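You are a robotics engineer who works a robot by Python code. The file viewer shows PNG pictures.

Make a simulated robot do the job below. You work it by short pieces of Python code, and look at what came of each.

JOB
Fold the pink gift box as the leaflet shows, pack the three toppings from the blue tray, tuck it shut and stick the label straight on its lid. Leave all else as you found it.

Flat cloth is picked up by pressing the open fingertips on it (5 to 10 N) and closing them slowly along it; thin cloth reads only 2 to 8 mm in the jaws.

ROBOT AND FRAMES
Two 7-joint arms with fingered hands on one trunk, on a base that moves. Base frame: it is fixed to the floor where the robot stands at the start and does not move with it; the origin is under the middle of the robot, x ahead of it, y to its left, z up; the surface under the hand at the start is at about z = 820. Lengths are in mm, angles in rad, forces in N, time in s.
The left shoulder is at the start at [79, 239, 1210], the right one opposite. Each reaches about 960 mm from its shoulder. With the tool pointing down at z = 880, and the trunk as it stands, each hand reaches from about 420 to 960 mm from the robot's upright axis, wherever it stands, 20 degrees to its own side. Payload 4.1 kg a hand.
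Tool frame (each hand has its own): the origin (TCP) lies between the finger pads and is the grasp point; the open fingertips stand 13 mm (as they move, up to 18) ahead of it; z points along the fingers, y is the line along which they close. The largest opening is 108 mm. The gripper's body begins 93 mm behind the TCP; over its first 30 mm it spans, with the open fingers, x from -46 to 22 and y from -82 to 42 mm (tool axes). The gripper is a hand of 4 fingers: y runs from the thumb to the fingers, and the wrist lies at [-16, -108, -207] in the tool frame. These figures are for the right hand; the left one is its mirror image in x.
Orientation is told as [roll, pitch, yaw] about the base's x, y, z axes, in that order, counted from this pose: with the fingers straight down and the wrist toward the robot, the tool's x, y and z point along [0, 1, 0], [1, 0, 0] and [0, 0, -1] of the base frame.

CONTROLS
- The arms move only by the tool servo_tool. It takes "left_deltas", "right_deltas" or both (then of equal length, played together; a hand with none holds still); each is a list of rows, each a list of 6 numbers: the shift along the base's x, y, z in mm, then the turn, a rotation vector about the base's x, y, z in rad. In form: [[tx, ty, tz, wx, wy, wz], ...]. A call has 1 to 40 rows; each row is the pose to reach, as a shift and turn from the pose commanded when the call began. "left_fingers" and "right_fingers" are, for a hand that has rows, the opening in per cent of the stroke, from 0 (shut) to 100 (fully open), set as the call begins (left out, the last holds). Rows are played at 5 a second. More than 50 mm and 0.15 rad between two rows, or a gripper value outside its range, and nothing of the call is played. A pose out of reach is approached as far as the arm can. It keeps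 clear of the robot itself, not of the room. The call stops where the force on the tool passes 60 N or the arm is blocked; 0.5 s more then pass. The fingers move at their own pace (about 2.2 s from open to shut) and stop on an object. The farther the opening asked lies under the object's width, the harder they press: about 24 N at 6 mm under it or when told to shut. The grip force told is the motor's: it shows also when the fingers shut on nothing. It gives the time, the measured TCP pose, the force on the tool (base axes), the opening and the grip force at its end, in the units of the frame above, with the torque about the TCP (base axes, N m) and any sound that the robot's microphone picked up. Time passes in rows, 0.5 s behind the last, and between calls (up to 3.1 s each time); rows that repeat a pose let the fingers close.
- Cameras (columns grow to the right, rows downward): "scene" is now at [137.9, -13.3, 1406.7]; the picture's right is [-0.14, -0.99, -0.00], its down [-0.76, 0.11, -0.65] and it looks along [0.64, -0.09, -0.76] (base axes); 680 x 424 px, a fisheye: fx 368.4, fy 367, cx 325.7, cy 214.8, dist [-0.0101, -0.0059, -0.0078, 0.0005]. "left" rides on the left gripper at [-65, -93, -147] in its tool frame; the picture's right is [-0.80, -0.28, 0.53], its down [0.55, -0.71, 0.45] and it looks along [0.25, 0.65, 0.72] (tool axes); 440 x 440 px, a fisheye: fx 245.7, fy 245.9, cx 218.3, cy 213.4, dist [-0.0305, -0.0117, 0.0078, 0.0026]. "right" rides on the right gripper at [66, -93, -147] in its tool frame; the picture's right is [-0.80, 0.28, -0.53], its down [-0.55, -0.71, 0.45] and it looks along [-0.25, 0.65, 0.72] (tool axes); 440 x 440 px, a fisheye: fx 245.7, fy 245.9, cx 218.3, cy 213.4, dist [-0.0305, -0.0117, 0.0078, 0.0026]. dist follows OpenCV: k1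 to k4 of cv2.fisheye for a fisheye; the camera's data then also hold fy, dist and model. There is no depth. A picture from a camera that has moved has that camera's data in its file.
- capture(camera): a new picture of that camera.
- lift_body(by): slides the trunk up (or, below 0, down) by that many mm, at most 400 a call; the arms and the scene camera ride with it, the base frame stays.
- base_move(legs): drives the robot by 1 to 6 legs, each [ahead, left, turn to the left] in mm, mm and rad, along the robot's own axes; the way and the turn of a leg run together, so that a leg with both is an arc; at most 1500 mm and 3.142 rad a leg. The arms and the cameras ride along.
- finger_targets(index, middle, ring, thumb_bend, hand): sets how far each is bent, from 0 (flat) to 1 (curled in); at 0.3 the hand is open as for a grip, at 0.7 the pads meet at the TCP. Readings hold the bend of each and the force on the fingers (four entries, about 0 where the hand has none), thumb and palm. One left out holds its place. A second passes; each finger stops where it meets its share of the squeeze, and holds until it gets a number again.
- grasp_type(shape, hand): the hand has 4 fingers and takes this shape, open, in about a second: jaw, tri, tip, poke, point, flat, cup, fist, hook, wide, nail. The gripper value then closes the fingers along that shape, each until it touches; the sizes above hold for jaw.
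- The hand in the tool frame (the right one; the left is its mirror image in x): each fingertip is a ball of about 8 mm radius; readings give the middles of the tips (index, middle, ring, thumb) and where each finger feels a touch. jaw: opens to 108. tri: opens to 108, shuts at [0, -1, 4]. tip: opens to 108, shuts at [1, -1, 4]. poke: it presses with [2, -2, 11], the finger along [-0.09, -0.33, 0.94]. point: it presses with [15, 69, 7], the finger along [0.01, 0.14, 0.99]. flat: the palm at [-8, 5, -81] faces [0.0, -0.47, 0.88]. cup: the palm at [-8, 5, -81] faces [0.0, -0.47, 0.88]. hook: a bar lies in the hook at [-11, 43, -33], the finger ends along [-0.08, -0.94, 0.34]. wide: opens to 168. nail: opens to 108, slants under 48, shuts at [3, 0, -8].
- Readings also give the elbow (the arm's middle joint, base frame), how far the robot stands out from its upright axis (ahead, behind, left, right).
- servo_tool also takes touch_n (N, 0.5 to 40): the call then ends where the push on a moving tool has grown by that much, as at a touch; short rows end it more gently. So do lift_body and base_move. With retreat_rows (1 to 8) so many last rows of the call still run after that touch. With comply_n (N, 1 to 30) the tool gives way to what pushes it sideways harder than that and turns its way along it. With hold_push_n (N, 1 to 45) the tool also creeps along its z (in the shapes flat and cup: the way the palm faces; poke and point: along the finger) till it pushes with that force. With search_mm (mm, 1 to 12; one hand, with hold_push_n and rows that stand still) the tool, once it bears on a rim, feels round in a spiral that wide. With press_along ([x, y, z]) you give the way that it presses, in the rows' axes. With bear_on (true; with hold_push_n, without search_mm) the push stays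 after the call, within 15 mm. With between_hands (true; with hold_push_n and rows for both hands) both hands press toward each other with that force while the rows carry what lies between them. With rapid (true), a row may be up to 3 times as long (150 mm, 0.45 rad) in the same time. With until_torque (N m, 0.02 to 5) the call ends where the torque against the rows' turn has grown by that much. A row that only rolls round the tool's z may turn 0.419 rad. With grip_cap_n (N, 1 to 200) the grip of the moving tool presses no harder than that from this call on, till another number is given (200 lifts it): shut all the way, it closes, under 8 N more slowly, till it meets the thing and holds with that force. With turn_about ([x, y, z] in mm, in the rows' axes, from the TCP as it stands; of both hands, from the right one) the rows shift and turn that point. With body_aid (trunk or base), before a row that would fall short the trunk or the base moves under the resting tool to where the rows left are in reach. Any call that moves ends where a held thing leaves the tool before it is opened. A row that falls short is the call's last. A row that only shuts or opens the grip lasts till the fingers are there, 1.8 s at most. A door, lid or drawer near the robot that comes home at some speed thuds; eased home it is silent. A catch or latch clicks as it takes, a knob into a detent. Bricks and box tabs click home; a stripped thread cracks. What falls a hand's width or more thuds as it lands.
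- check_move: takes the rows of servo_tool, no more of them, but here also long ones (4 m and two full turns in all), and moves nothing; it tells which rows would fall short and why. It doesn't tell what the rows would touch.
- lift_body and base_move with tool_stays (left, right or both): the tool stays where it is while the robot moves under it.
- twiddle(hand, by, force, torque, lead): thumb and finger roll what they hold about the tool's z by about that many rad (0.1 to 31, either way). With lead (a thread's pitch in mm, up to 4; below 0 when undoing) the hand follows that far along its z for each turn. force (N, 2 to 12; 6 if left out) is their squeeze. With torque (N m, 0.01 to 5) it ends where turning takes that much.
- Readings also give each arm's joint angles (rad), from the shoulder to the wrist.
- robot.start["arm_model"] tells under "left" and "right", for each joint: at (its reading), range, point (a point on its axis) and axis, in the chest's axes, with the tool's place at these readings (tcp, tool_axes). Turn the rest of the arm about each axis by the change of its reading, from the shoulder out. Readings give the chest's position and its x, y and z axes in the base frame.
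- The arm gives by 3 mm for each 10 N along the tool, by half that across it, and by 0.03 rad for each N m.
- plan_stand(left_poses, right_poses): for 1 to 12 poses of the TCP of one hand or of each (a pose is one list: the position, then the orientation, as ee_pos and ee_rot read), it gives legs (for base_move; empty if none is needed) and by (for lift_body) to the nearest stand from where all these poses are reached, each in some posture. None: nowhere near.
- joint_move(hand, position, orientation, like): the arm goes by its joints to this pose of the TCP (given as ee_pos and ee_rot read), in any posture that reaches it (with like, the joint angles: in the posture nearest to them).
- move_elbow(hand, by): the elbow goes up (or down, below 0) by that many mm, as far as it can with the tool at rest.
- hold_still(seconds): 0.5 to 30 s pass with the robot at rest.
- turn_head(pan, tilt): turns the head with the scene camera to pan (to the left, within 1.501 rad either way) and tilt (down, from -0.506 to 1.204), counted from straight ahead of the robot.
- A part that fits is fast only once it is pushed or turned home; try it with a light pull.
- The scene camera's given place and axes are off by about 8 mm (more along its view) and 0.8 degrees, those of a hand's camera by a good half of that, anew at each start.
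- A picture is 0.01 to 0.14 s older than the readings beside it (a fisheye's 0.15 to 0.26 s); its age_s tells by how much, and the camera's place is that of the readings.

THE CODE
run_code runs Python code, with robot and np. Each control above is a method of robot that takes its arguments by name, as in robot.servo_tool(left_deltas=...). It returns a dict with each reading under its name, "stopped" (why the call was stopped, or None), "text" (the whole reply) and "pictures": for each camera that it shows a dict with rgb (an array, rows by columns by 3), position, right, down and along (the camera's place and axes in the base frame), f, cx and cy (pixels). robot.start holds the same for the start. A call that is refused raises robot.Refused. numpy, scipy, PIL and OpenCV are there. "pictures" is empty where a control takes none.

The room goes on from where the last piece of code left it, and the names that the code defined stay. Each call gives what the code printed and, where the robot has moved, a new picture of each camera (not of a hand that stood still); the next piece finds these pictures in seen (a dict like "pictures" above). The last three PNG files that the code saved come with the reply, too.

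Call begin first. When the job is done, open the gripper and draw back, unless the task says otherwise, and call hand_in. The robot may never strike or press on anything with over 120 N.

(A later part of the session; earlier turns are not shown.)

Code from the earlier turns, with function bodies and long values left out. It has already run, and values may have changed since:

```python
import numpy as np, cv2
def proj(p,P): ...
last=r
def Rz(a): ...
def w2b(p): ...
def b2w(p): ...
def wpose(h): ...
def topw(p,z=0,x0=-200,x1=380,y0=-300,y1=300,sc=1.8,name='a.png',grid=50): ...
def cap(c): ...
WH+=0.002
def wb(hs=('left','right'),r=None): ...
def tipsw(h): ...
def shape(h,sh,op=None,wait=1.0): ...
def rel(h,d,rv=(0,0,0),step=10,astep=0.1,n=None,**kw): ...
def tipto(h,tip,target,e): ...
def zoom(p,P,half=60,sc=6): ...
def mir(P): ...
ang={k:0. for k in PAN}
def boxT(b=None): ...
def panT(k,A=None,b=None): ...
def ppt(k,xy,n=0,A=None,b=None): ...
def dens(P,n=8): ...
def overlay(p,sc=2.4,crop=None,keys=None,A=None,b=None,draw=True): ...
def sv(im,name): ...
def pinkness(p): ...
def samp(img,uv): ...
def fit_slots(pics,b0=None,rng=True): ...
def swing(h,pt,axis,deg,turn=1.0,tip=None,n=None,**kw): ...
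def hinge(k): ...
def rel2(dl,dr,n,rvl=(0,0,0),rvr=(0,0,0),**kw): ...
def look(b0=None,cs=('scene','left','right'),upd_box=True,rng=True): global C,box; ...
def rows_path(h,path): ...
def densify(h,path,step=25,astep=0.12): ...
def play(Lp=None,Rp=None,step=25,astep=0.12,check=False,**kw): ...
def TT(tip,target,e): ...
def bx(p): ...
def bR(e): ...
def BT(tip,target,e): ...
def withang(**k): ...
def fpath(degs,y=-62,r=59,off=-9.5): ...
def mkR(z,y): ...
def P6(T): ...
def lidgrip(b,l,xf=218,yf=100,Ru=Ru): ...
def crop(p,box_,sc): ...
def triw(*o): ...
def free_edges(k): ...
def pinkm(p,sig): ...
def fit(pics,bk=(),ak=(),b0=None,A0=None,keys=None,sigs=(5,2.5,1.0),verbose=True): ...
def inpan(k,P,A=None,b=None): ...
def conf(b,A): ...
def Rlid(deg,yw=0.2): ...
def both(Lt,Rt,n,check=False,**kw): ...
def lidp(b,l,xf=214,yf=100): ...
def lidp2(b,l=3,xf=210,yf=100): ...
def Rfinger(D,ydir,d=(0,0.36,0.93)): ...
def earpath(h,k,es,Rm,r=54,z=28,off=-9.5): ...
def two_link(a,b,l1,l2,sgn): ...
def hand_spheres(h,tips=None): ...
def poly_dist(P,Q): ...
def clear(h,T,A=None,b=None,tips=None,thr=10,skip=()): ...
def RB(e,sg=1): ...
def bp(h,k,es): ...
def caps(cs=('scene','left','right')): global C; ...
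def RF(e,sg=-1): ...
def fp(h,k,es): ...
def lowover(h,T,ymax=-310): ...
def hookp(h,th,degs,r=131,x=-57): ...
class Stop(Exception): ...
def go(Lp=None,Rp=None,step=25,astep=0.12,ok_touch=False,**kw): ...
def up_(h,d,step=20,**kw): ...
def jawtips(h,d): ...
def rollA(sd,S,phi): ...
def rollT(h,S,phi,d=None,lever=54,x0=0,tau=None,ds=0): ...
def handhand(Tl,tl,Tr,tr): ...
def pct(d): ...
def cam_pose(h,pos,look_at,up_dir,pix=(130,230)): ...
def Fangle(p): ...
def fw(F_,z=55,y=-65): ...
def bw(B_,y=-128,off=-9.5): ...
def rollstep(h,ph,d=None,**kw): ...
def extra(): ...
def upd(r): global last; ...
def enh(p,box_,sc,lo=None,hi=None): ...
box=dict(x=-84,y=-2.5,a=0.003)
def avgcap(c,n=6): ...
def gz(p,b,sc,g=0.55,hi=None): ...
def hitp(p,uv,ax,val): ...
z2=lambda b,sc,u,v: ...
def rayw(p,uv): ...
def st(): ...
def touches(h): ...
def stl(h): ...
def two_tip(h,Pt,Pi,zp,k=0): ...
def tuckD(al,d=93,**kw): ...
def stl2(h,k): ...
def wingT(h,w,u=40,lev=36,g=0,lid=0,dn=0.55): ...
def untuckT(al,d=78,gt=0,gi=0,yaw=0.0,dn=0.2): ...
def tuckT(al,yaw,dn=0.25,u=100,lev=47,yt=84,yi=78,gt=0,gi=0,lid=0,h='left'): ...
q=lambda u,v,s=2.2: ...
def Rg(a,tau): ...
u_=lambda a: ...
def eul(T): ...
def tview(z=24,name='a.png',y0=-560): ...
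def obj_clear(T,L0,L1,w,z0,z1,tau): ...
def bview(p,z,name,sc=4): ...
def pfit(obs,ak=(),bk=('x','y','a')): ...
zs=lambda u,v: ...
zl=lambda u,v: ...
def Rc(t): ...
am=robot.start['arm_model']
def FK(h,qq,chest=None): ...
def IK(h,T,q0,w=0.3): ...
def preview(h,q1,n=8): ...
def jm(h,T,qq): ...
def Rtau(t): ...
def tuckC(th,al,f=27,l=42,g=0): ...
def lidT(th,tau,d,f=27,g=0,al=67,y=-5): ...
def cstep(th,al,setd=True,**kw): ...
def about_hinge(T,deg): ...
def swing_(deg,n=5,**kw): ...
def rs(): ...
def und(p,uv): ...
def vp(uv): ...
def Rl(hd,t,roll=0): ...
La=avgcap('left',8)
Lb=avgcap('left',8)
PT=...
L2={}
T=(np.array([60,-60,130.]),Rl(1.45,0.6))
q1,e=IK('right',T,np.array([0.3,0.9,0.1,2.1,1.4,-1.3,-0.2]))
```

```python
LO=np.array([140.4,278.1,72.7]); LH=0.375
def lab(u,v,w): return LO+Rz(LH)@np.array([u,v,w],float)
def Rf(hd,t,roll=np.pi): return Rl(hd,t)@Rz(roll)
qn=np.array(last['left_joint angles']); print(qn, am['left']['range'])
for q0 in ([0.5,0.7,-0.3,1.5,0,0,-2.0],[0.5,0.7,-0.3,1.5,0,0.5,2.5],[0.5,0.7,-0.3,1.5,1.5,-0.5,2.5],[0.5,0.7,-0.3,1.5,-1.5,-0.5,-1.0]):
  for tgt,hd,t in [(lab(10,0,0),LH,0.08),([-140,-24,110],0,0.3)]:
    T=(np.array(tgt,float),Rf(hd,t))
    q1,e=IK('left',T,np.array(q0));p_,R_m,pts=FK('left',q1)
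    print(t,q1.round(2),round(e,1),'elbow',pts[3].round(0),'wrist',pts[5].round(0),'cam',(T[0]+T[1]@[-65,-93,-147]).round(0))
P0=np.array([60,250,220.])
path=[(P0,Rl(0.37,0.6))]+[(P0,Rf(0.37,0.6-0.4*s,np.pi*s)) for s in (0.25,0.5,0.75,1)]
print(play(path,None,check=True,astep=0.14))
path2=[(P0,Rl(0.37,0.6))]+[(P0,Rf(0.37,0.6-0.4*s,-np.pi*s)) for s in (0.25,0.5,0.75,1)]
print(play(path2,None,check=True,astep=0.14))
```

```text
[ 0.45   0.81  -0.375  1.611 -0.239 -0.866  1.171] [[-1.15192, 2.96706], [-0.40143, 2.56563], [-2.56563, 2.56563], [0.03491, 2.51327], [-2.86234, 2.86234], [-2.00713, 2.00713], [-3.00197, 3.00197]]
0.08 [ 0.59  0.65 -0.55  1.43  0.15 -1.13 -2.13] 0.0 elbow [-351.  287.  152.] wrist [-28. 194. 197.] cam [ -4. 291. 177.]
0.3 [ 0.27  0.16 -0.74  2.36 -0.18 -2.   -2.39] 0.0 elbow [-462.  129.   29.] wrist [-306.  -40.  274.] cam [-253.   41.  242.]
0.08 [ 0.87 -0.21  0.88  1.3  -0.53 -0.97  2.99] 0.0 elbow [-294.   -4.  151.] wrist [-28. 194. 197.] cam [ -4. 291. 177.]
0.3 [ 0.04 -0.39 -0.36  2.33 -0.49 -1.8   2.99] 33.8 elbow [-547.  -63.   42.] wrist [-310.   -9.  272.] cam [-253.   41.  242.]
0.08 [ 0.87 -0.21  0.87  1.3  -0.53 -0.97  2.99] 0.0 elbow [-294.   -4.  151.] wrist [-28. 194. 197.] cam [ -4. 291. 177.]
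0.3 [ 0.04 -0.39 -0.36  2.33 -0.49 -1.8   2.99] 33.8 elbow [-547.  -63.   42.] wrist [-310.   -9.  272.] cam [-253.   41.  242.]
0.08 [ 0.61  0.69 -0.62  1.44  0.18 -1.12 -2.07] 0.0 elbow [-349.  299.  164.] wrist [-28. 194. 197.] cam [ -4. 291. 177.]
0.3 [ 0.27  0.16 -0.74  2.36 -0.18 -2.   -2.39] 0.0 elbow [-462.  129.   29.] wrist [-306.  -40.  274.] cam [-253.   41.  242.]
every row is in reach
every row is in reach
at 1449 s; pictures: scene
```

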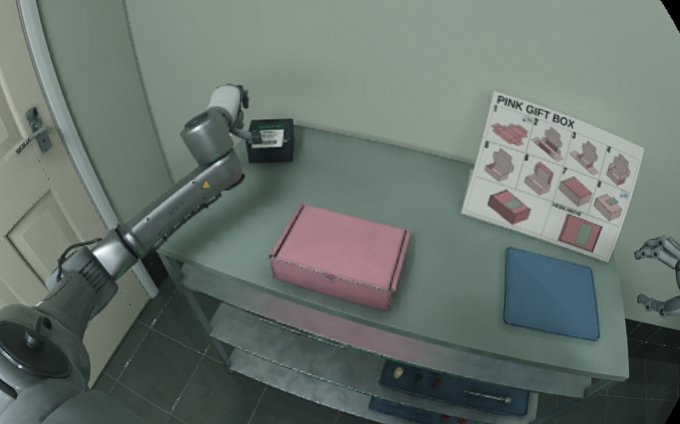

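```python
go(path,None,astep=0.12); wb()
print(last['left_joint angles'],b2w(last['left_elbow']).round(0))
```

```text
l [ 57.6 249.4 221.2] [ 0.012  1.376 -2.762] F [-0.1  0.1  0.2] w 32.2 ff [0.1, 0.0, 0.0, 0.1, 0.1, 0.0]
r [-119.4 -527.8  219.9] [ 0.007 -0.8    0.609] F [-0.8  0.5  0. ] w 64.3 ff [0.0, 0.0, 0.0, 0.0, 0.1, 0.0]
  t 1455.6 stopped None ["left joints allow a turn about the tool's z of: [2.443, -2.967]"]
[1.81, 1.269, -2.222, 2.046, 0.714, -0.904, -1.183] [-332.  362.  541.]
at 1456 s; pictures: scene, left
```

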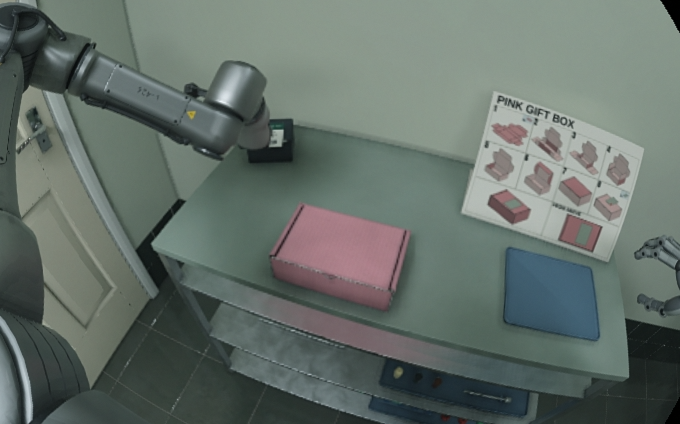

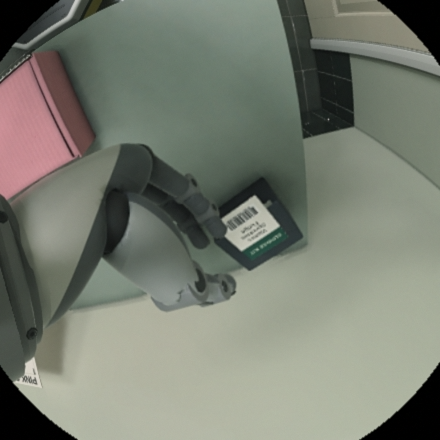

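```python
upd(robot.servo_tool(left_deltas=[[0]*6]*8,left_fingers=0,grip_cap_n=10)); print(last['left_fingertips'],last['left_bend'],last['left_finger forces'],last['left_grip_width'],last['left_grasp_force'])
Lshut=cap('left')
upd(robot.servo_tool(left_deltas=[[0]*6]*8,left_fingers=18)); print(last['left_fingertips'],last['left_bend'],last['left_grip_width'])
Rp_=Rf(LH,0.08)
pth=[(lab(-45,0,60),Rp_),(lab(-30,0,0),Rp_),(lab(10,0,0),Rp_),(lab(-60,0,30),Rp_),(lab(-100,0,100),Rp_),(np.array([-60,0,170.]),Rf(0,0.2)),(np.array([-140,-24,110.]),Rf(0,0.3))]
print(play(pth,None,check=True,step=40))
```

```text
[[-10.6, 4.5, 2.9], [10.3, 0.9, 3.1], [27.0, -4.8, -70.1], [-2.0, -5.6, 3.8]] [0.7, 0.72, 1.0, 0.7] [0.0, 0.1, 0.0, 0.0, 0.0, 0.1] 0.0 10.3
[[-10.2, 16.7, 3.8], [9.9, 16.7, 4.4], [27.0, -6.6, -59.7], [1.3, -18.7, 3.4]] [0.63, 0.63, 0.95, 0.63] 19.5
every row is in reach
at 1461 s; pictures: scene, left
```

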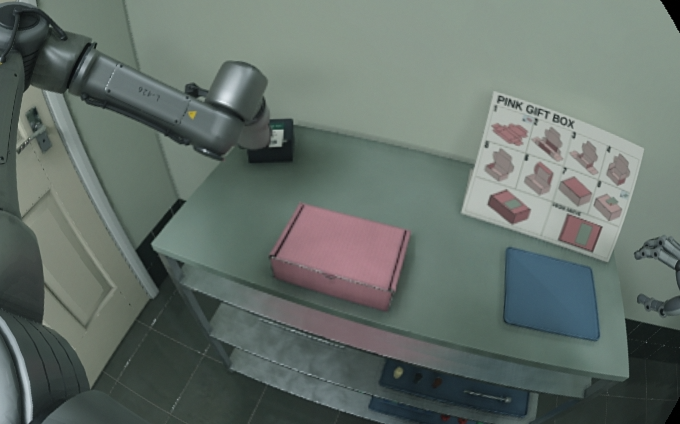

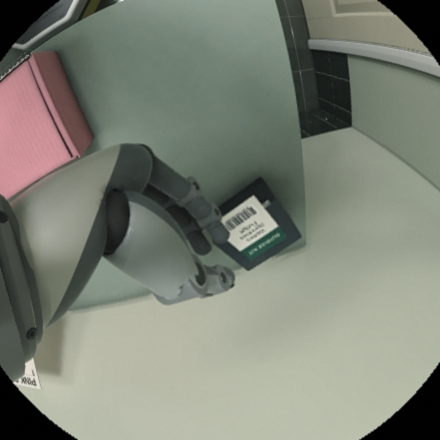

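```python
go([(lab(-45,0,60),Rp_)],None,step=20); print(last['left_joint angles'],b2w(last['left_elbow']).round(0))
go([(lab(-32,0,0),Rp_)],None,step=10,touch_n=4); wb()
upd(robot.hold_still(seconds=0.7))
Lc=avgcap('left',6)
def labpts(p,im_box,sc,pts,g=0.9):
    im=gz(p,im_box,sc,g=g).copy()
    for P in pts:
        uv=proj(p,w2b(P)); cv2.circle(im,(int((uv[0]-im_box[0]+.5)*sc),int((uv[1]-im_box[1]+.5)*sc)),4,(255,0,0),1)
    return im
def inlab(P): return (np.array(P)-LO)@Rz(LH)
sv(labpts(Lc,(170,180,350,360),5,[lab(0,38,0),lab(0,-38,0),lab(116,38,0),lab(116,-38,0)]+list(tipsw('left'))),'a.png')
print(inlab(tipsw('left')).round(1))
```

```text
[1.496, 1.147, -2.108, 1.813, 0.396, -0.885, -1.016] [-292.  354.  454.]
l [110.4 266.6  72.2] [ 0.004  1.487 -2.757] F [0.1 0.4 0.5] w 19.6 ff [0.0, 0.0, 0.1, 0.0, 0.0, 0.1]
r [-119.4 -527.8  220. ] [ 0.007 -0.8    0.609] F [-0.  -0.6  0. ] w 64.3 ff [0.1, 0.0, 0.0, 0.1, 0.1, 0.0]
  t 1466.4 stopped None ["left joints allow a turn about the tool's z of: [2.793, -3.491]"]
[[-29.8  10.4 -17.6]
 [-29.1  -9.7 -17.6]
 [-90.9 -27.1  11. ]
 [-27.2  -1.1  17.8]]
at 1467 s; pictures: scene, left, a.png
```

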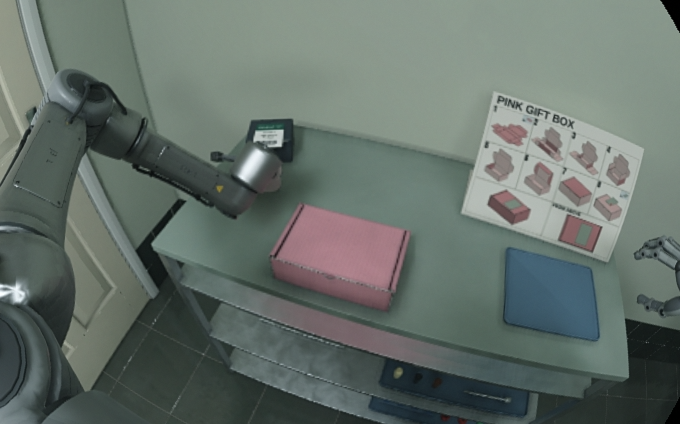

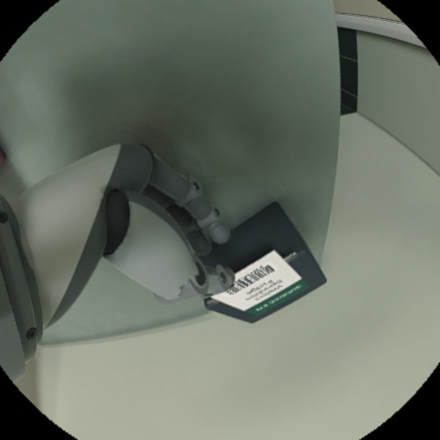

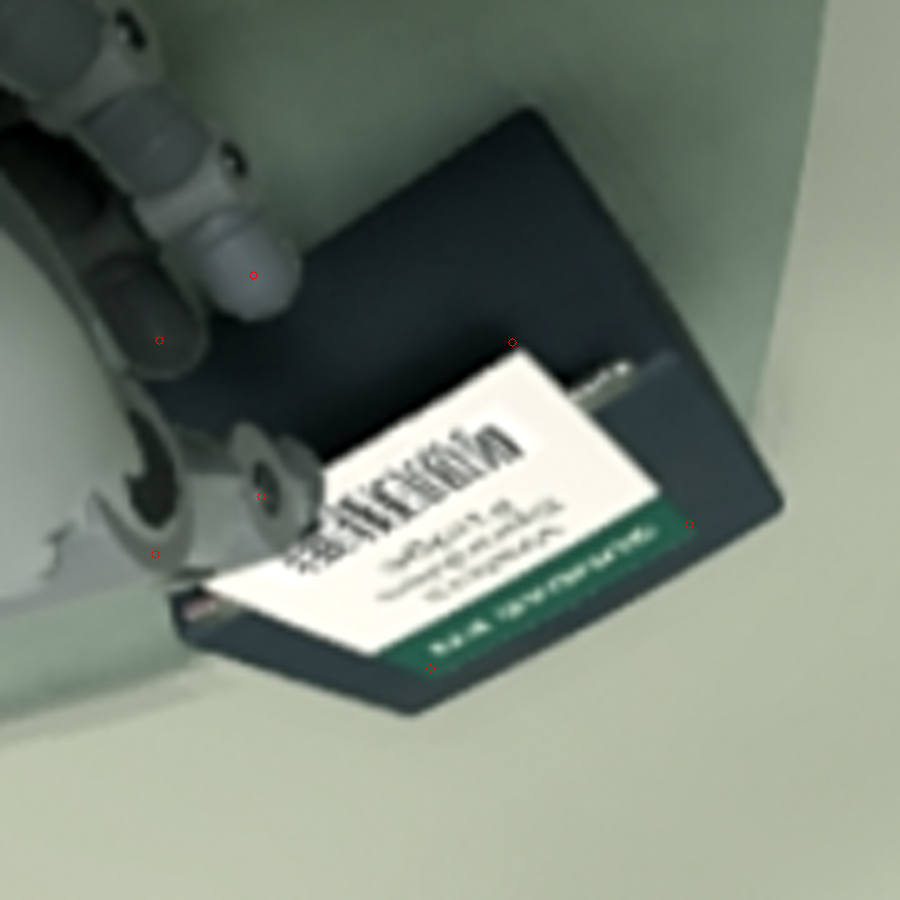

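```python
go([(lab(10.5,0,0.5),Rp_)],None,step=5,touch_n=2.5); wb()
print(inlab(tipsw('left')).round(1))
Ld=cap('left')
upd(robot.servo_tool(left_deltas=[[0]*6]*12,left_fingers=0,grip_cap_n=8)); wb()
print(last['left_fingertips'],last['left_bend'],last['left_grasp_force'],last['left_moment'],extra())
print(inlab(tipsw('left')).round(1))
upd(robot.hold_still(seconds=0.7))
Le=avgcap('left',6)
sv(np.hstack([labpts(Ld,(170,180,350,360),3,[lab(0,38,0),lab(0,-38,0),lab(116,38,0),lab(116,-38,0)]),labpts(Le,(170,180,350,360),3,[lab(0,38,0),lab(0,-38,0),lab(116,38,0),lab(116,-38,0)])]),'a.png')
```

```text
l [150.4 280.8  73.2] [-0.01   1.495 -2.778] F [ 0.2 -0.3  0.2] w 19.6 ff [0.0, 0.0, 0.0, 0.1, 0.0, 0.0]
r [-119.3 -527.7  220.2] [ 0.007 -0.8    0.609] F [-0.2  0.1 -0.4] w 64.3 ff [0.0, 0.0, 0.1, 0.0, 0.0, 0.0]
  t 1469.4 stopped None ["left joints allow a turn about the tool's z of: [2.793, -4.189]"]
[[ 12.8   9.1 -16.4]
 [ 13.4 -11.  -16.5]
 [-48.8 -28.1  11.6]
 [ 15.1  -2.5  18.9]]
l [150.4 280.7  74.4] [-0.008  1.496 -2.776] F [0.  0.1 2.5] w 0.0 ff [2.5, 1.7, 0.0, 0.0, 7.3, 0.0]
r [-119.6 -527.9  220. ] [ 0.007 -0.8    0.609] F [ 1.  -0.1  0.6] w 64.3 ff [0.0, 0.0, 0.1, 0.1, 0.0, 0.0]
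  t 1473.1 stopped None ["left joints allow a turn about the tool's z of: [2.793, -4.189]"]
[[-8.8, 4.3, 4.6], [8.7, 5.0, 3.0], [26.7, -4.8, -71.0], [-1.1, -7.5, 3.1]] [0.71, 0.71, 1.0, 0.7] 7.8 [-0.01, 0.0, 0.02] []
[[ 14.5   7.5  -2.9]
 [ 12.9 -10.   -3.5]
 [-60.2 -27.9  11.8]
 [ 13.9  -0.2   8.9]]
at 1474 s; pictures: scene, left, a.png
```

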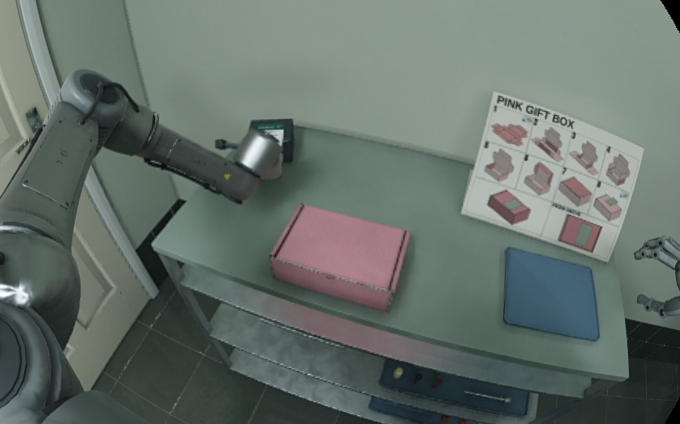

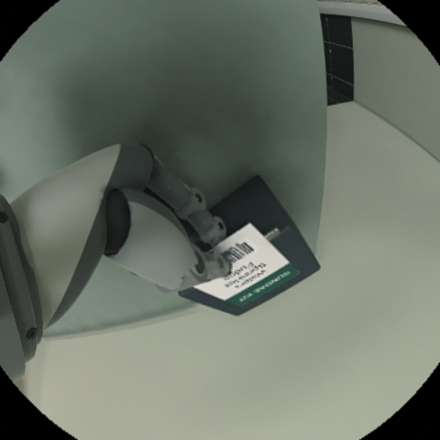

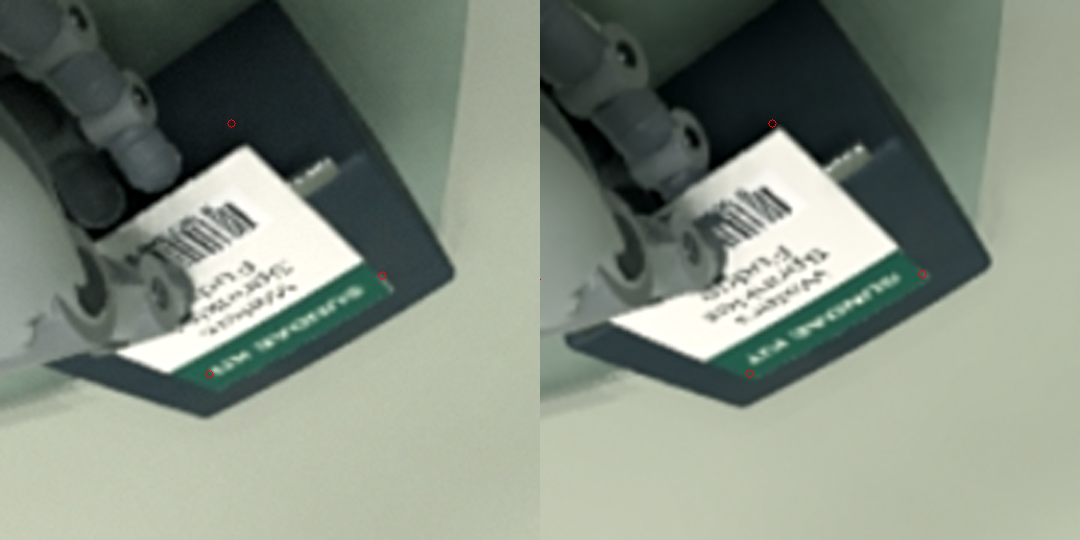

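```python
def Fl(h='left'): return (Rz(-WH-LH)@np.array(last[h+'_contact_force'])).round(1)
upd(robot.servo_tool(left_deltas=[[0,0,1.0,0,0,0]]*4,left_fingers=0,grip_cap_n=14)); print(Fl(),last['left_finger forces'],inlab(tipsw('left')).round(1).tolist())
for i in range(4):
    rel('left',Rz(LH)@[-1.5,0,0.4],n=2); upd(robot.hold_still(seconds=0.5))
    print(i,Fl(),last['left_moment'],last['left_finger forces'],inlab(wpose('left')[0]).round(1),inlab(tipsw('left'))[[0,1,3]].round(1).tolist(),extra())
    if abs(Fl()[0])>4: break
Lf=avgcap('left',4)
sv(labpts(Lf,(170,160,350,340),5,[lab(0,38,0),lab(0,-38,0),lab(116,38,0),lab(116,-38,0)]),'a.png')
```

```text
[0.8 0.  2.5] [5.4, 5.5, 0.1, 0.2, 13.2, 0.0] [[12.2, 8.3, -3.4], [12.4, -9.7, -3.5], [-60.7, -27.5, 11.8], [13.7, 0.2, 8.7]]
0 [ 4.9 -0.3  0.4] [0.01, -0.04, -0.03] [5.8, 5.5, 0.0, 0.1, 11.9, 0.1] [ 9.4 -0.9  2. ] [[13.5, 8.6, -3.4], [12.1, -11.0, -2.9], [13.3, 0.3, 9.0]] []
at 1477 s; pictures: scene, a.png
```

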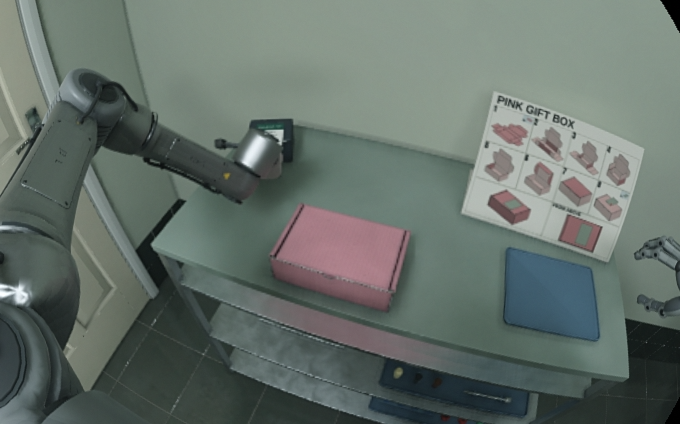

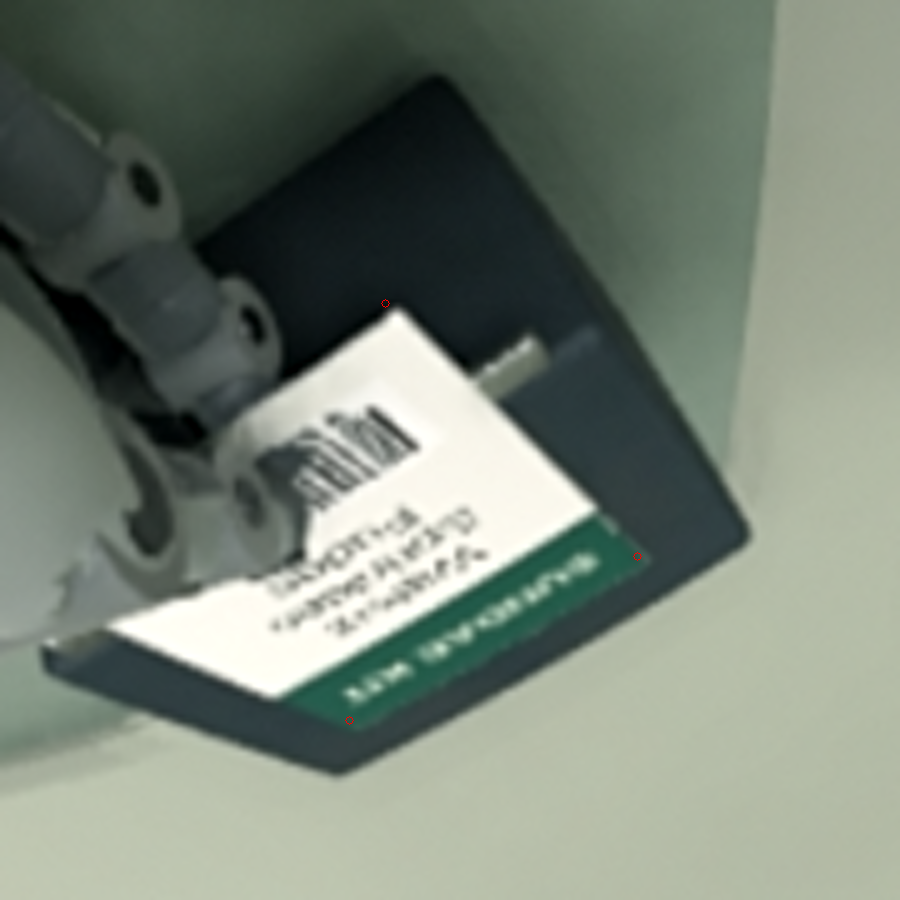

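```python
rel('left',Rz(LH)@[0.8,0,0],n=2)
for i in range(6):
    rel('left',Rz(LH)@[0,0,1.2],n=2); st=last['stopped']; upd(robot.hold_still(seconds=0.5))
    print(i,Fl(),last['left_moment'],last['left_finger forces'],inlab(wpose('left')[0]).round(1),inlab(tipsw('left'))[[0,1,3]].round(1).tolist(),extra(),st)
    if np.linalg.norm(Fl())>5: break
Lf=avgcap('left',4)
sv(labpts(Lf,(170,160,350,340),5,[lab(0,38,0),lab(0,-38,0),lab(116,38,0),lab(116,-38,0)]),'a.png')
```

```text
0 [-0.6  0.2  0.4] [0.01, 0.01, 0.0] [6.5, 5.6, 0.1, 0.0, 12.1, 0.0] [9.8 1.  2.8] [[13.8, 10.5, -2.6], [12.5, -9.1, -2.1], [13.6, 2.2, 9.8]] [] None
1 [-0.5 -0.9 -0.4] [0.01, -0.02, 0.01] [6.4, 5.4, 0.0, 0.0, 11.8, 0.0] [ 9.  -0.3  5.1] [[13.1, 9.2, -0.3], [11.7, -10.4, 0.2], [12.9, 0.9, 12.1]] [] None
2 [-0.1  0.1  0.9] [-0.01, -0.01, -0.01] [6.6, 4.9, 0.1, 0.0, 11.4, 0.0] [9.9 0.1 6.3] [[14.0, 9.6, 0.9], [12.7, -10.0, 1.4], [13.8, 1.3, 13.3]] [] None
3 [ 0.3  1.1 -0.1] [-0.02, -0.04, -0.02] [6.5, 4.9, 0.0, 0.0, 11.5, 0.1] [9.4 0.5 7.1] [[13.4, 10.0, 1.7], [12.1, -9.6, 2.2], [13.2, 1.7, 14.1]] [] None
4 [-0.2  0.5  0.2] [-0.02, -0.01, -0.01] [6.5, 4.9, 0.1, 0.1, 11.4, 0.0] [9.5 0.3 8. ] [[13.6, 9.7, 2.6], [12.2, -9.9, 3.1], [13.3, 1.4, 15.0]] [] None
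5 [0.6 0.4 0.5] [0.0, 0.0, -0.03] [6.9, 4.8, 0.1, 0.0, 11.7, 0.0] [10.5  1.1  8.6] [[14.2, 10.1, 3.7], [13.3, -9.0, 3.7], [14.4, 2.3, 15.6]] [] None
at 1486 s; pictures: scene, left, a.png
```

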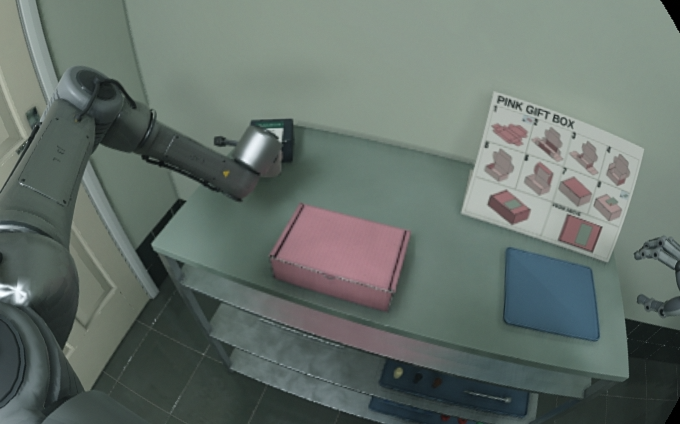

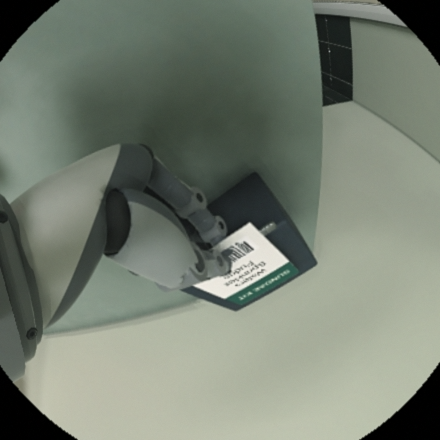

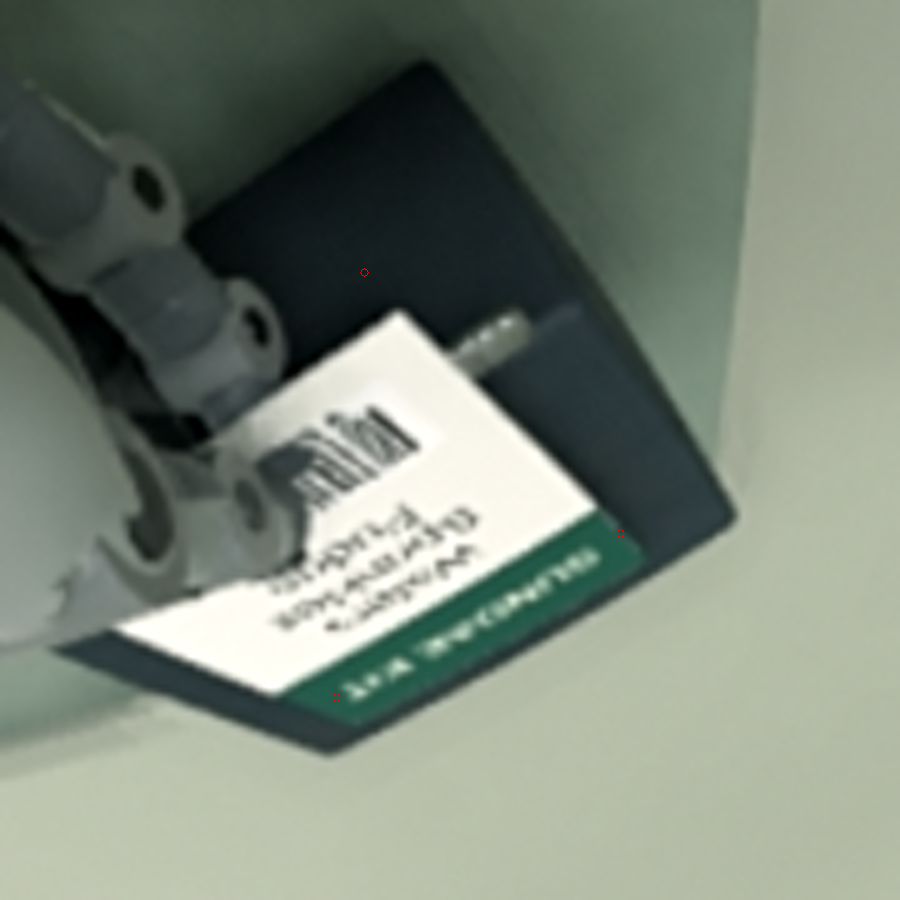

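```python
go([(lab(5,0,35),Rp_),(lab(-60,0,80),Rp_)],None,step=10,astep=0.06); wb()
upd(robot.hold_still(seconds=0.7))
Lg=avgcap('left',6); TLg=wpose('left')
sv(crop(Lg,(180,200,320,340),7),'a.png')
```

```text
l [ 84.3 253.3 153.2] [-0.016  1.487 -2.78 ] F [-0.4  0.1  0.5] w 0.0 ff [6.8, 4.8, 0.1, 0.0, 11.7, 0.0]
r [-119.5 -527.7  220. ] [ 0.007 -0.8    0.609] F [0.5 0.  0. ] w 64.3 ff [0.0, 0.0, 0.1, 0.0, 0.0, 0.0]
  t 1488.8 stopped None ["left joints allow a turn about the tool's z of: [2.443, -2.967]"]
at 1489 s; pictures: scene, left, a.png
```

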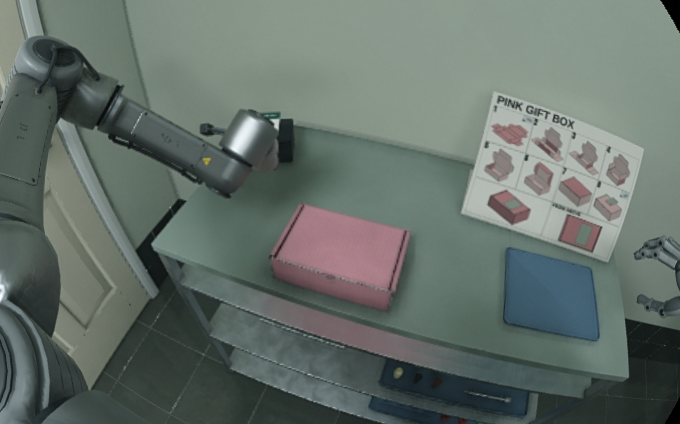

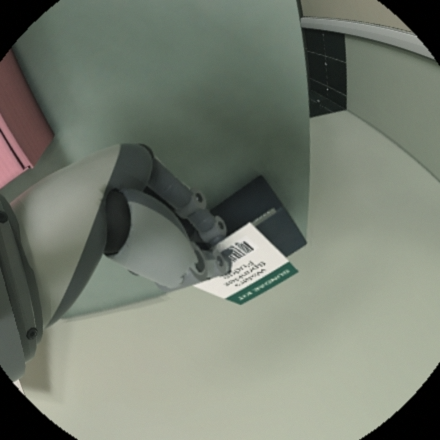

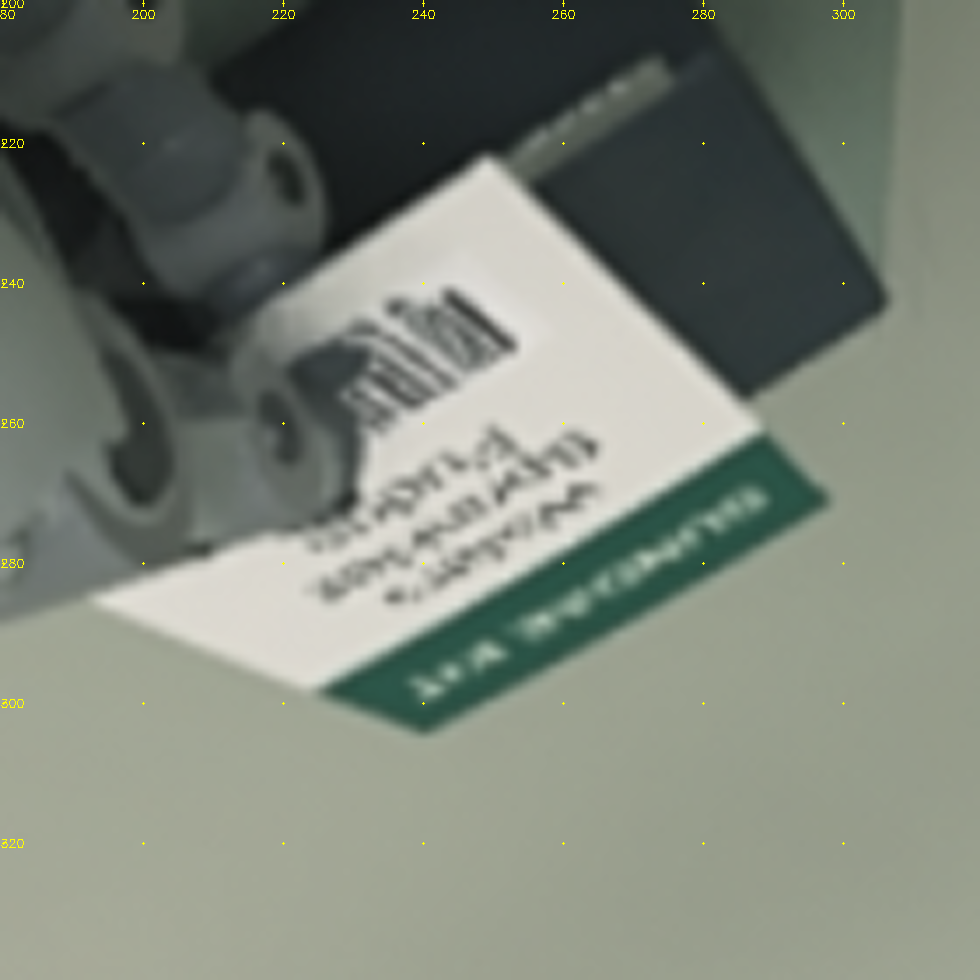

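```python
ang.update(lid=90.5,T=89,wL=90,wR=90)
PK=np.array([2,-2,11.])
Lp=[(np.array([20,180,170.]),Rf(0.25,0.15)),(np.array([-80,40,160.]),Rf(0.05,0.25)),(bx([-48,-21,140]),Rf(box['a'],0.3))]
Rr=Rg(0,0.5)
Rp=[(np.array([-80,-330,220.]),Rg(-0.4,0.65)),TT(PK,bx([48,-110,150]),Rr)]
print(play(Lp,Rp,check=True))
print(play(Lp+[(bx([-48,-21,95]),Rf(box['a'],0.3)),(bx([-100,-21,95]),Rf(box['a'],0.3))],Rp+[TT(PK,bx([48,-21,120]),Rr),TT(PK,bx([48,-21,70]),Rr),TT(PK,bx([-50,-21,70]),Rr)],check=True))
for T in Rp:
    q1,e=IK('right',T,np.array(last['right_joint angles']));print(q1.round(2),FK('right',q1)[2][[3,5]].round(0).tolist())
```

```text
every row is in reach
every row is in reach
[ 0.62  0.86 -0.54  2.45  0.68 -1.45 -0.14] [[-358.0, -641.0, 210.0], [-226.0, -386.0, 395.0]]
[ 0.87  0.46 -0.78  2.04  0.82 -1.32 -0.37] [[-266.0, -489.0, 191.0], [-128.0, -219.0, 350.0]]
at 1489 s; pictures: scene
```

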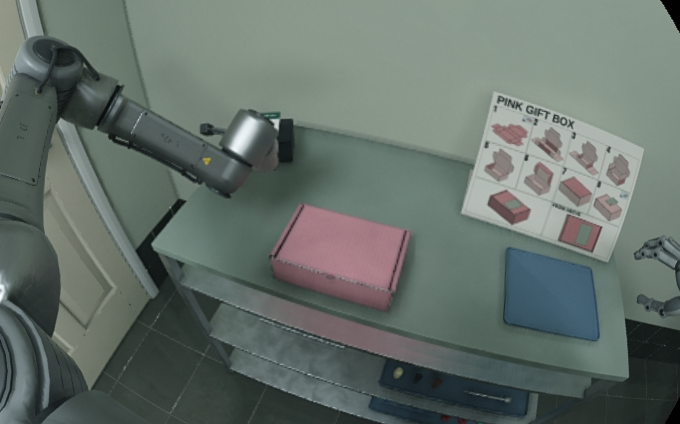

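```python
Rr=Rl(1.35,np.pi/2-0.55)
Rp=[(np.array([-80,-330,220.]),Rl(1.0,np.pi/2-0.7)),TT(PK,bx([48,-110,150]),Rr)]
for T in Rp+[TT(PK,bx([48,-21,70]),Rr),TT(PK,bx([-50,-21,70]),Rr)]:
    q1,e=IK('right',T,np.array(last['right_joint angles']));print(q1.round(2),FK('right',q1)[2][[3,5]].round(0).tolist(),(T[0]+T[1]@[66,-93,-147]).round(0))
print(play(Lp+[(bx([-48,-21,95]),Rf(box['a'],0.3)),(bx([-100,-21,95]),Rf(box['a'],0.3))],Rp+[TT(PK,bx([48,-21,120]),Rr),TT(PK,bx([48,-21,70]),Rr),TT(PK,bx([-50,-21,70]),Rr)],check=True))
shape('right','poke',wait=2.0)
go(None,Rp,step=25,astep=0.1); wb()
upd(robot.turn_head(pan=0.2,tilt=0.85)); upd(robot.hold_still(seconds=0.7))
Rh=avgcap('right',6); Sh=avgcap('scene',6)
print(last['right_joint angles'],b2w(last['right_elbow']).round(0),last['right_fingertips'])
```

```text
[ 0.3   0.96 -0.2   2.25  1.43 -0.7  -0.23] [[-459.0, -688.0, 190.0], [-183.0, -521.0, 309.0]] [-225. -434.  273.]
[ 0.71  0.52 -0.55  1.9   1.36 -0.95 -0.39] [[-308.0, -529.0, 160.0], [-67.0, -316.0, 280.0]] [-137. -255.  237.]
[ 0.67  0.3  -0.66  1.72  1.18 -0.87 -0.47] [[-316.0, -450.0, 119.0], [-68.0, -227.0, 200.0]] [-138. -166.  157.]
[ 0.47  0.29 -0.7   2.03  0.94 -0.95 -0.29] [[-382.0, -461.0, 72.0], [-166.0, -228.0, 200.0]] [-236. -167.  157.]
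every row is in reach
l [ 84.  256.2 153.7] [-0.005  1.485 -2.766] F [-0.8 -0.1  0.9] w 0.0 ff [6.3, 4.1, 0.0, 0.1, 10.4, 0.0]
r [ -38.6 -117.8  160.7] [-0.007 -0.551  1.355] F [ 1.2 -0.6 -0.3] w 0.0 ff [0.1, 0.0, 0.0, 0.0, 0.1, 0.1]
  t 1498.1 stopped None ["right joints allow a turn about the tool's z of: [2.094, -2.967]"]
[0.78, 0.648, -0.698, 1.923, 1.415, -0.782, -0.346] [-295. -562.  200.] [[3.2, 0.1, 2.9], [-9.1, -4.5, -50.5], [-26.5, -6.9, -58.8], [6.8, -2.7, -44.7]]
at 1500 s; pictures: scene, right
```

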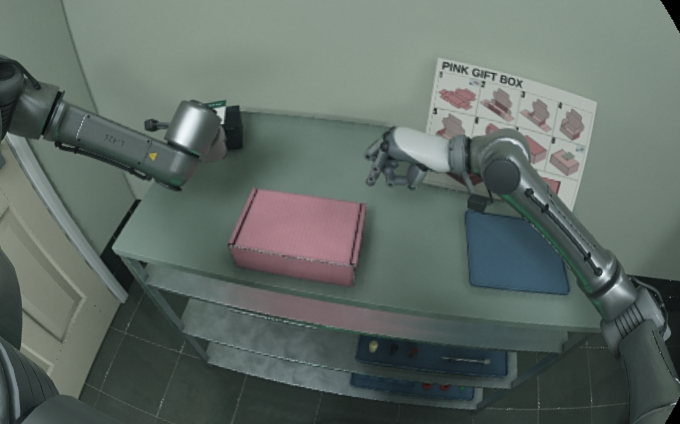

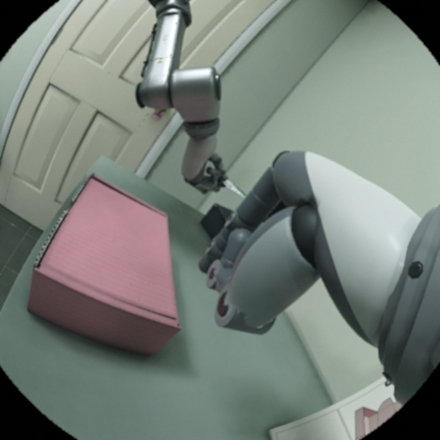

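```python
go(Lp,None,step=15,astep=0.06); wb()
print(last['left_joint angles'],b2w(last['left_elbow']).round(0))
upd(robot.hold_still(seconds=0.7))
Li=avgcap('left',6); Ri=avgcap('right',6); Si=avgcap('scene',6); TLi=wpose('left')
sv(crop(Li,(100,60,340,320),4),'a.png'); sv(crop(Ri,(10,110,210,350),4),'b.png')
```

```text
l [-136.6  -26.8  139.8] [-2.000e-03  1.277e+00 -3.131e+00] F [ 0.4 -0.5  0.4] w 0.0 ff [6.3, 4.6, 0.0, 0.1, 11.0, 0.0]
r [ -38.1 -120.1  161.8] [-0.005 -0.55   1.355] F [-1.   0.1 -0.3] w 0.0 ff [0.1, 0.0, 0.0, 0.1, 0.1, 0.0]
  t 1505.4 stopped None ["left joints allow a turn about the tool's z of: [0.698, -5.411]"]
[2.018, 0.606, -2.496, 2.52, 0.4, -1.112, -0.387] [-223.  134.  582.]
at 1506 s; pictures: scene, left, a.png, b.png
```

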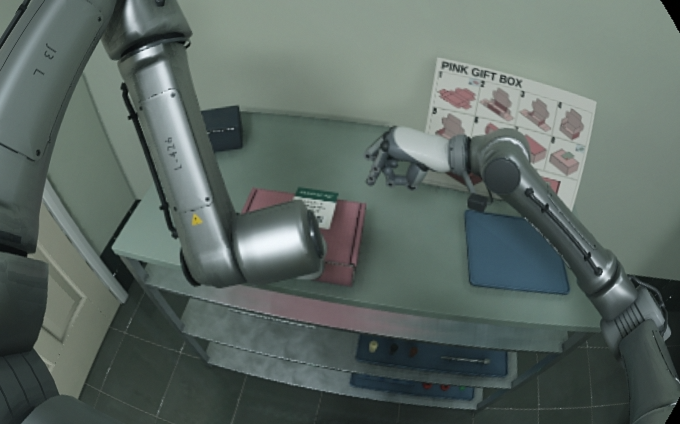

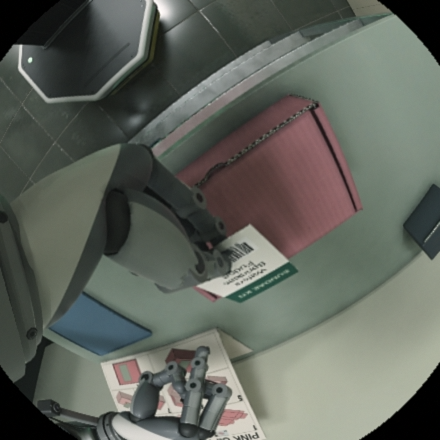

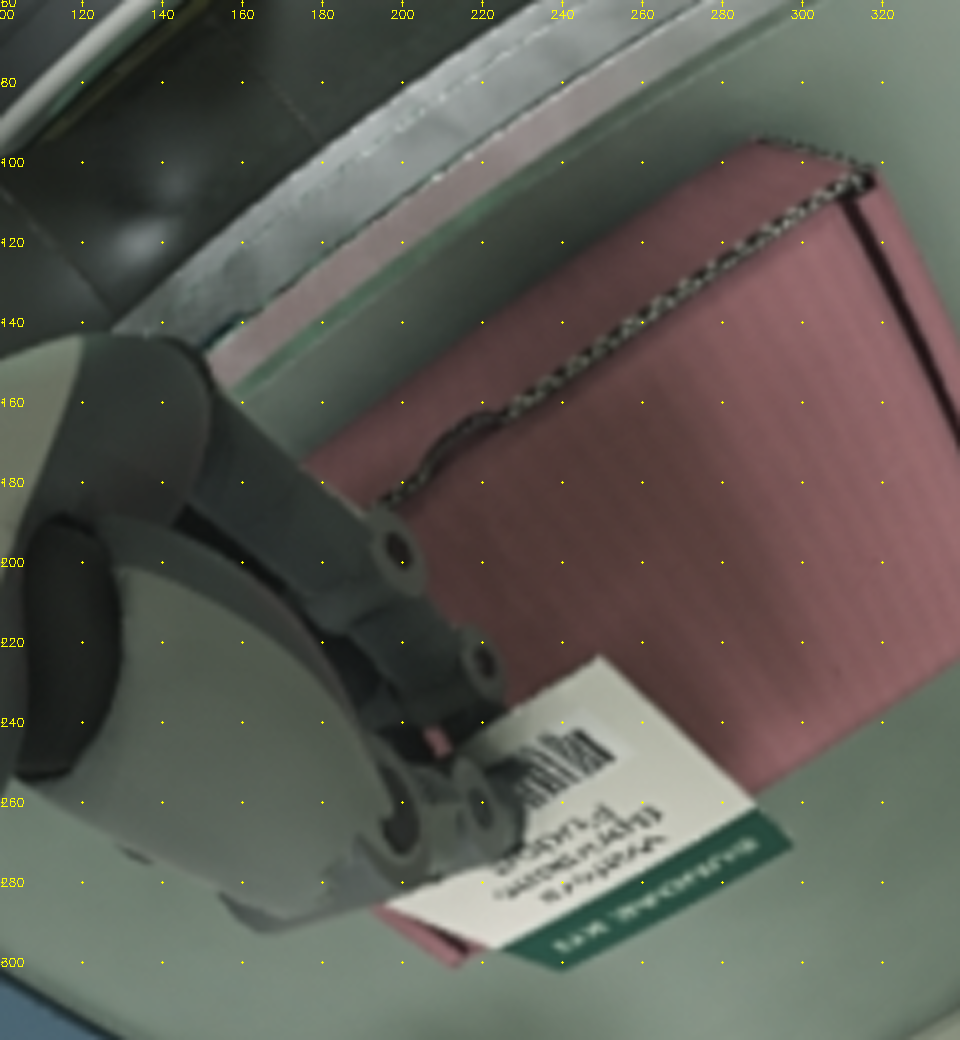

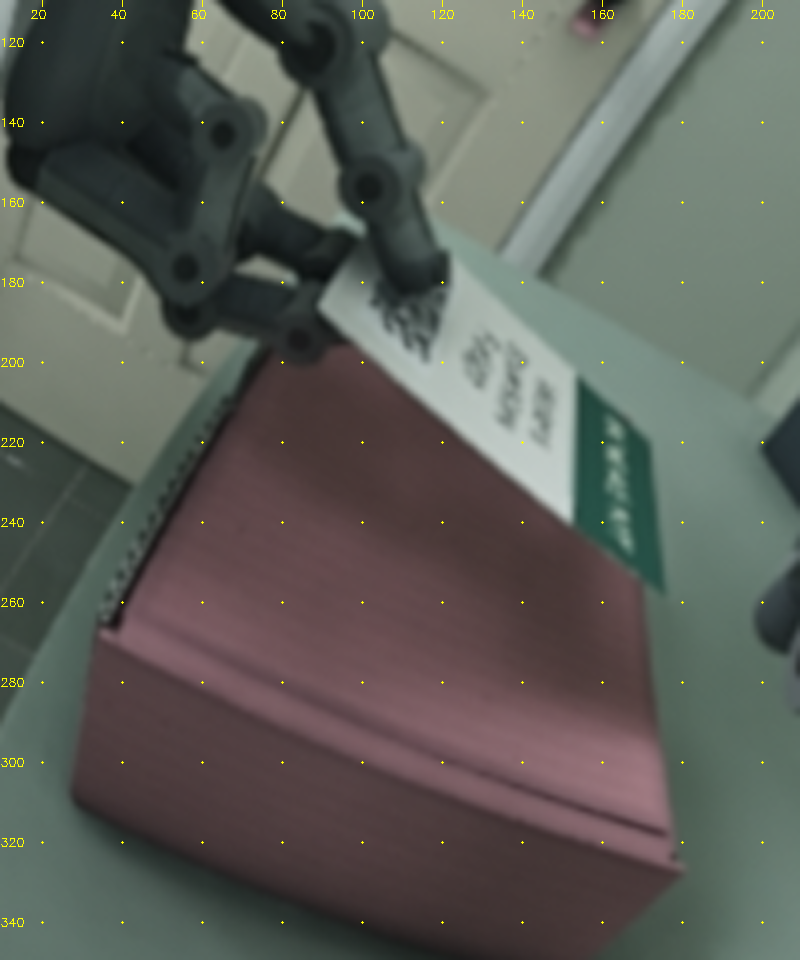

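```python
def intool(P,T=None):
    T=T or wpose('left'); return (np.array(P)-T[0])@T[1]
for k,(a_,b_) in {'BL':((297.7,270.6),(172,219.5)),'BR':((239.7,302.2),(175.8,258)),'ML':((288.5,261.2),(154,202.5)),'MR':((223,297),(152.7,240.3))}.items():
    X,r_=triw((Li,*a_),(Ri,*b_)); print(k,X,r_,intool(X,TLi).round(1))
for k,uv in {'DIP':(84.5,194.5),'DIPlow':(83,200),'PIP':(56.5,188),'PIPlow':(54.5,194),'FR':(89,185.5)}.items():
    X=hitp(Ri,uv,1,-64 if k=='FR' else -43); print(k,X.round(1),intool(X,TLi).round(1))
print(tipsw('left').round(1))
upd(robot.base_move(legs=[[-80,0,0]])); wb()
```

```text
BL [-37.5  15.3 116.9] [(-0.0, -0.0), (0.0, -0.0)] [-40.6  -7.3 101.8]
BR [-36.1 -59.9 114.8] [(0.0, 0.0), (-0.0, 0.0)] [ 34.6  -5.4 102.7]
ML [-69.6  15.1 125.5] [(-0.1, -0.1), (0.1, -0.0)] [-40.9  -6.1  68.6]
MR [-68.2 -62.  123.1] [(0.1, 0.1), (-0.1, 0.0)] [36.3 -3.9 69.6]
DIP [-147.3  -43.   121.2] [16.1 21.  -5.2]
DIPlow [-146.3  -43.   115. ] [16.1 26.7 -2.5]
PIP [-177.5  -43.   111.5] [ 15.7  39.1 -31.3]
PIPlow [-177.2  -43.   104.3] [ 15.7  46.  -28.8]
FR [-145.7  -64.   143. ] [ 37.1  -0.1 -10.4]
[[-134.2  -17.5  134.5]
 [-134.8  -35.4  134.2]
 [-202.5  -54.4  165.2]
 [-130.9  -25.5  145.5]]
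l [-215.3  -25.3  140.2] [ 0.     1.273 -3.127] F [-0.2 -0.   0.1] w 0.0 ff [6.7, 4.8, 0.1, 0.1, 11.4, 0.0]
r [-116.5 -119.6  160.5] [-0.003 -0.552  1.352] F [ 0.1  1.3 -0.1] w 0.0 ff [0.0, 0.1, 0.0, 0.0, 0.0, 0.0]
  t 1507.8 stopped None []
at 1508 s; pictures: scene, right, left
```

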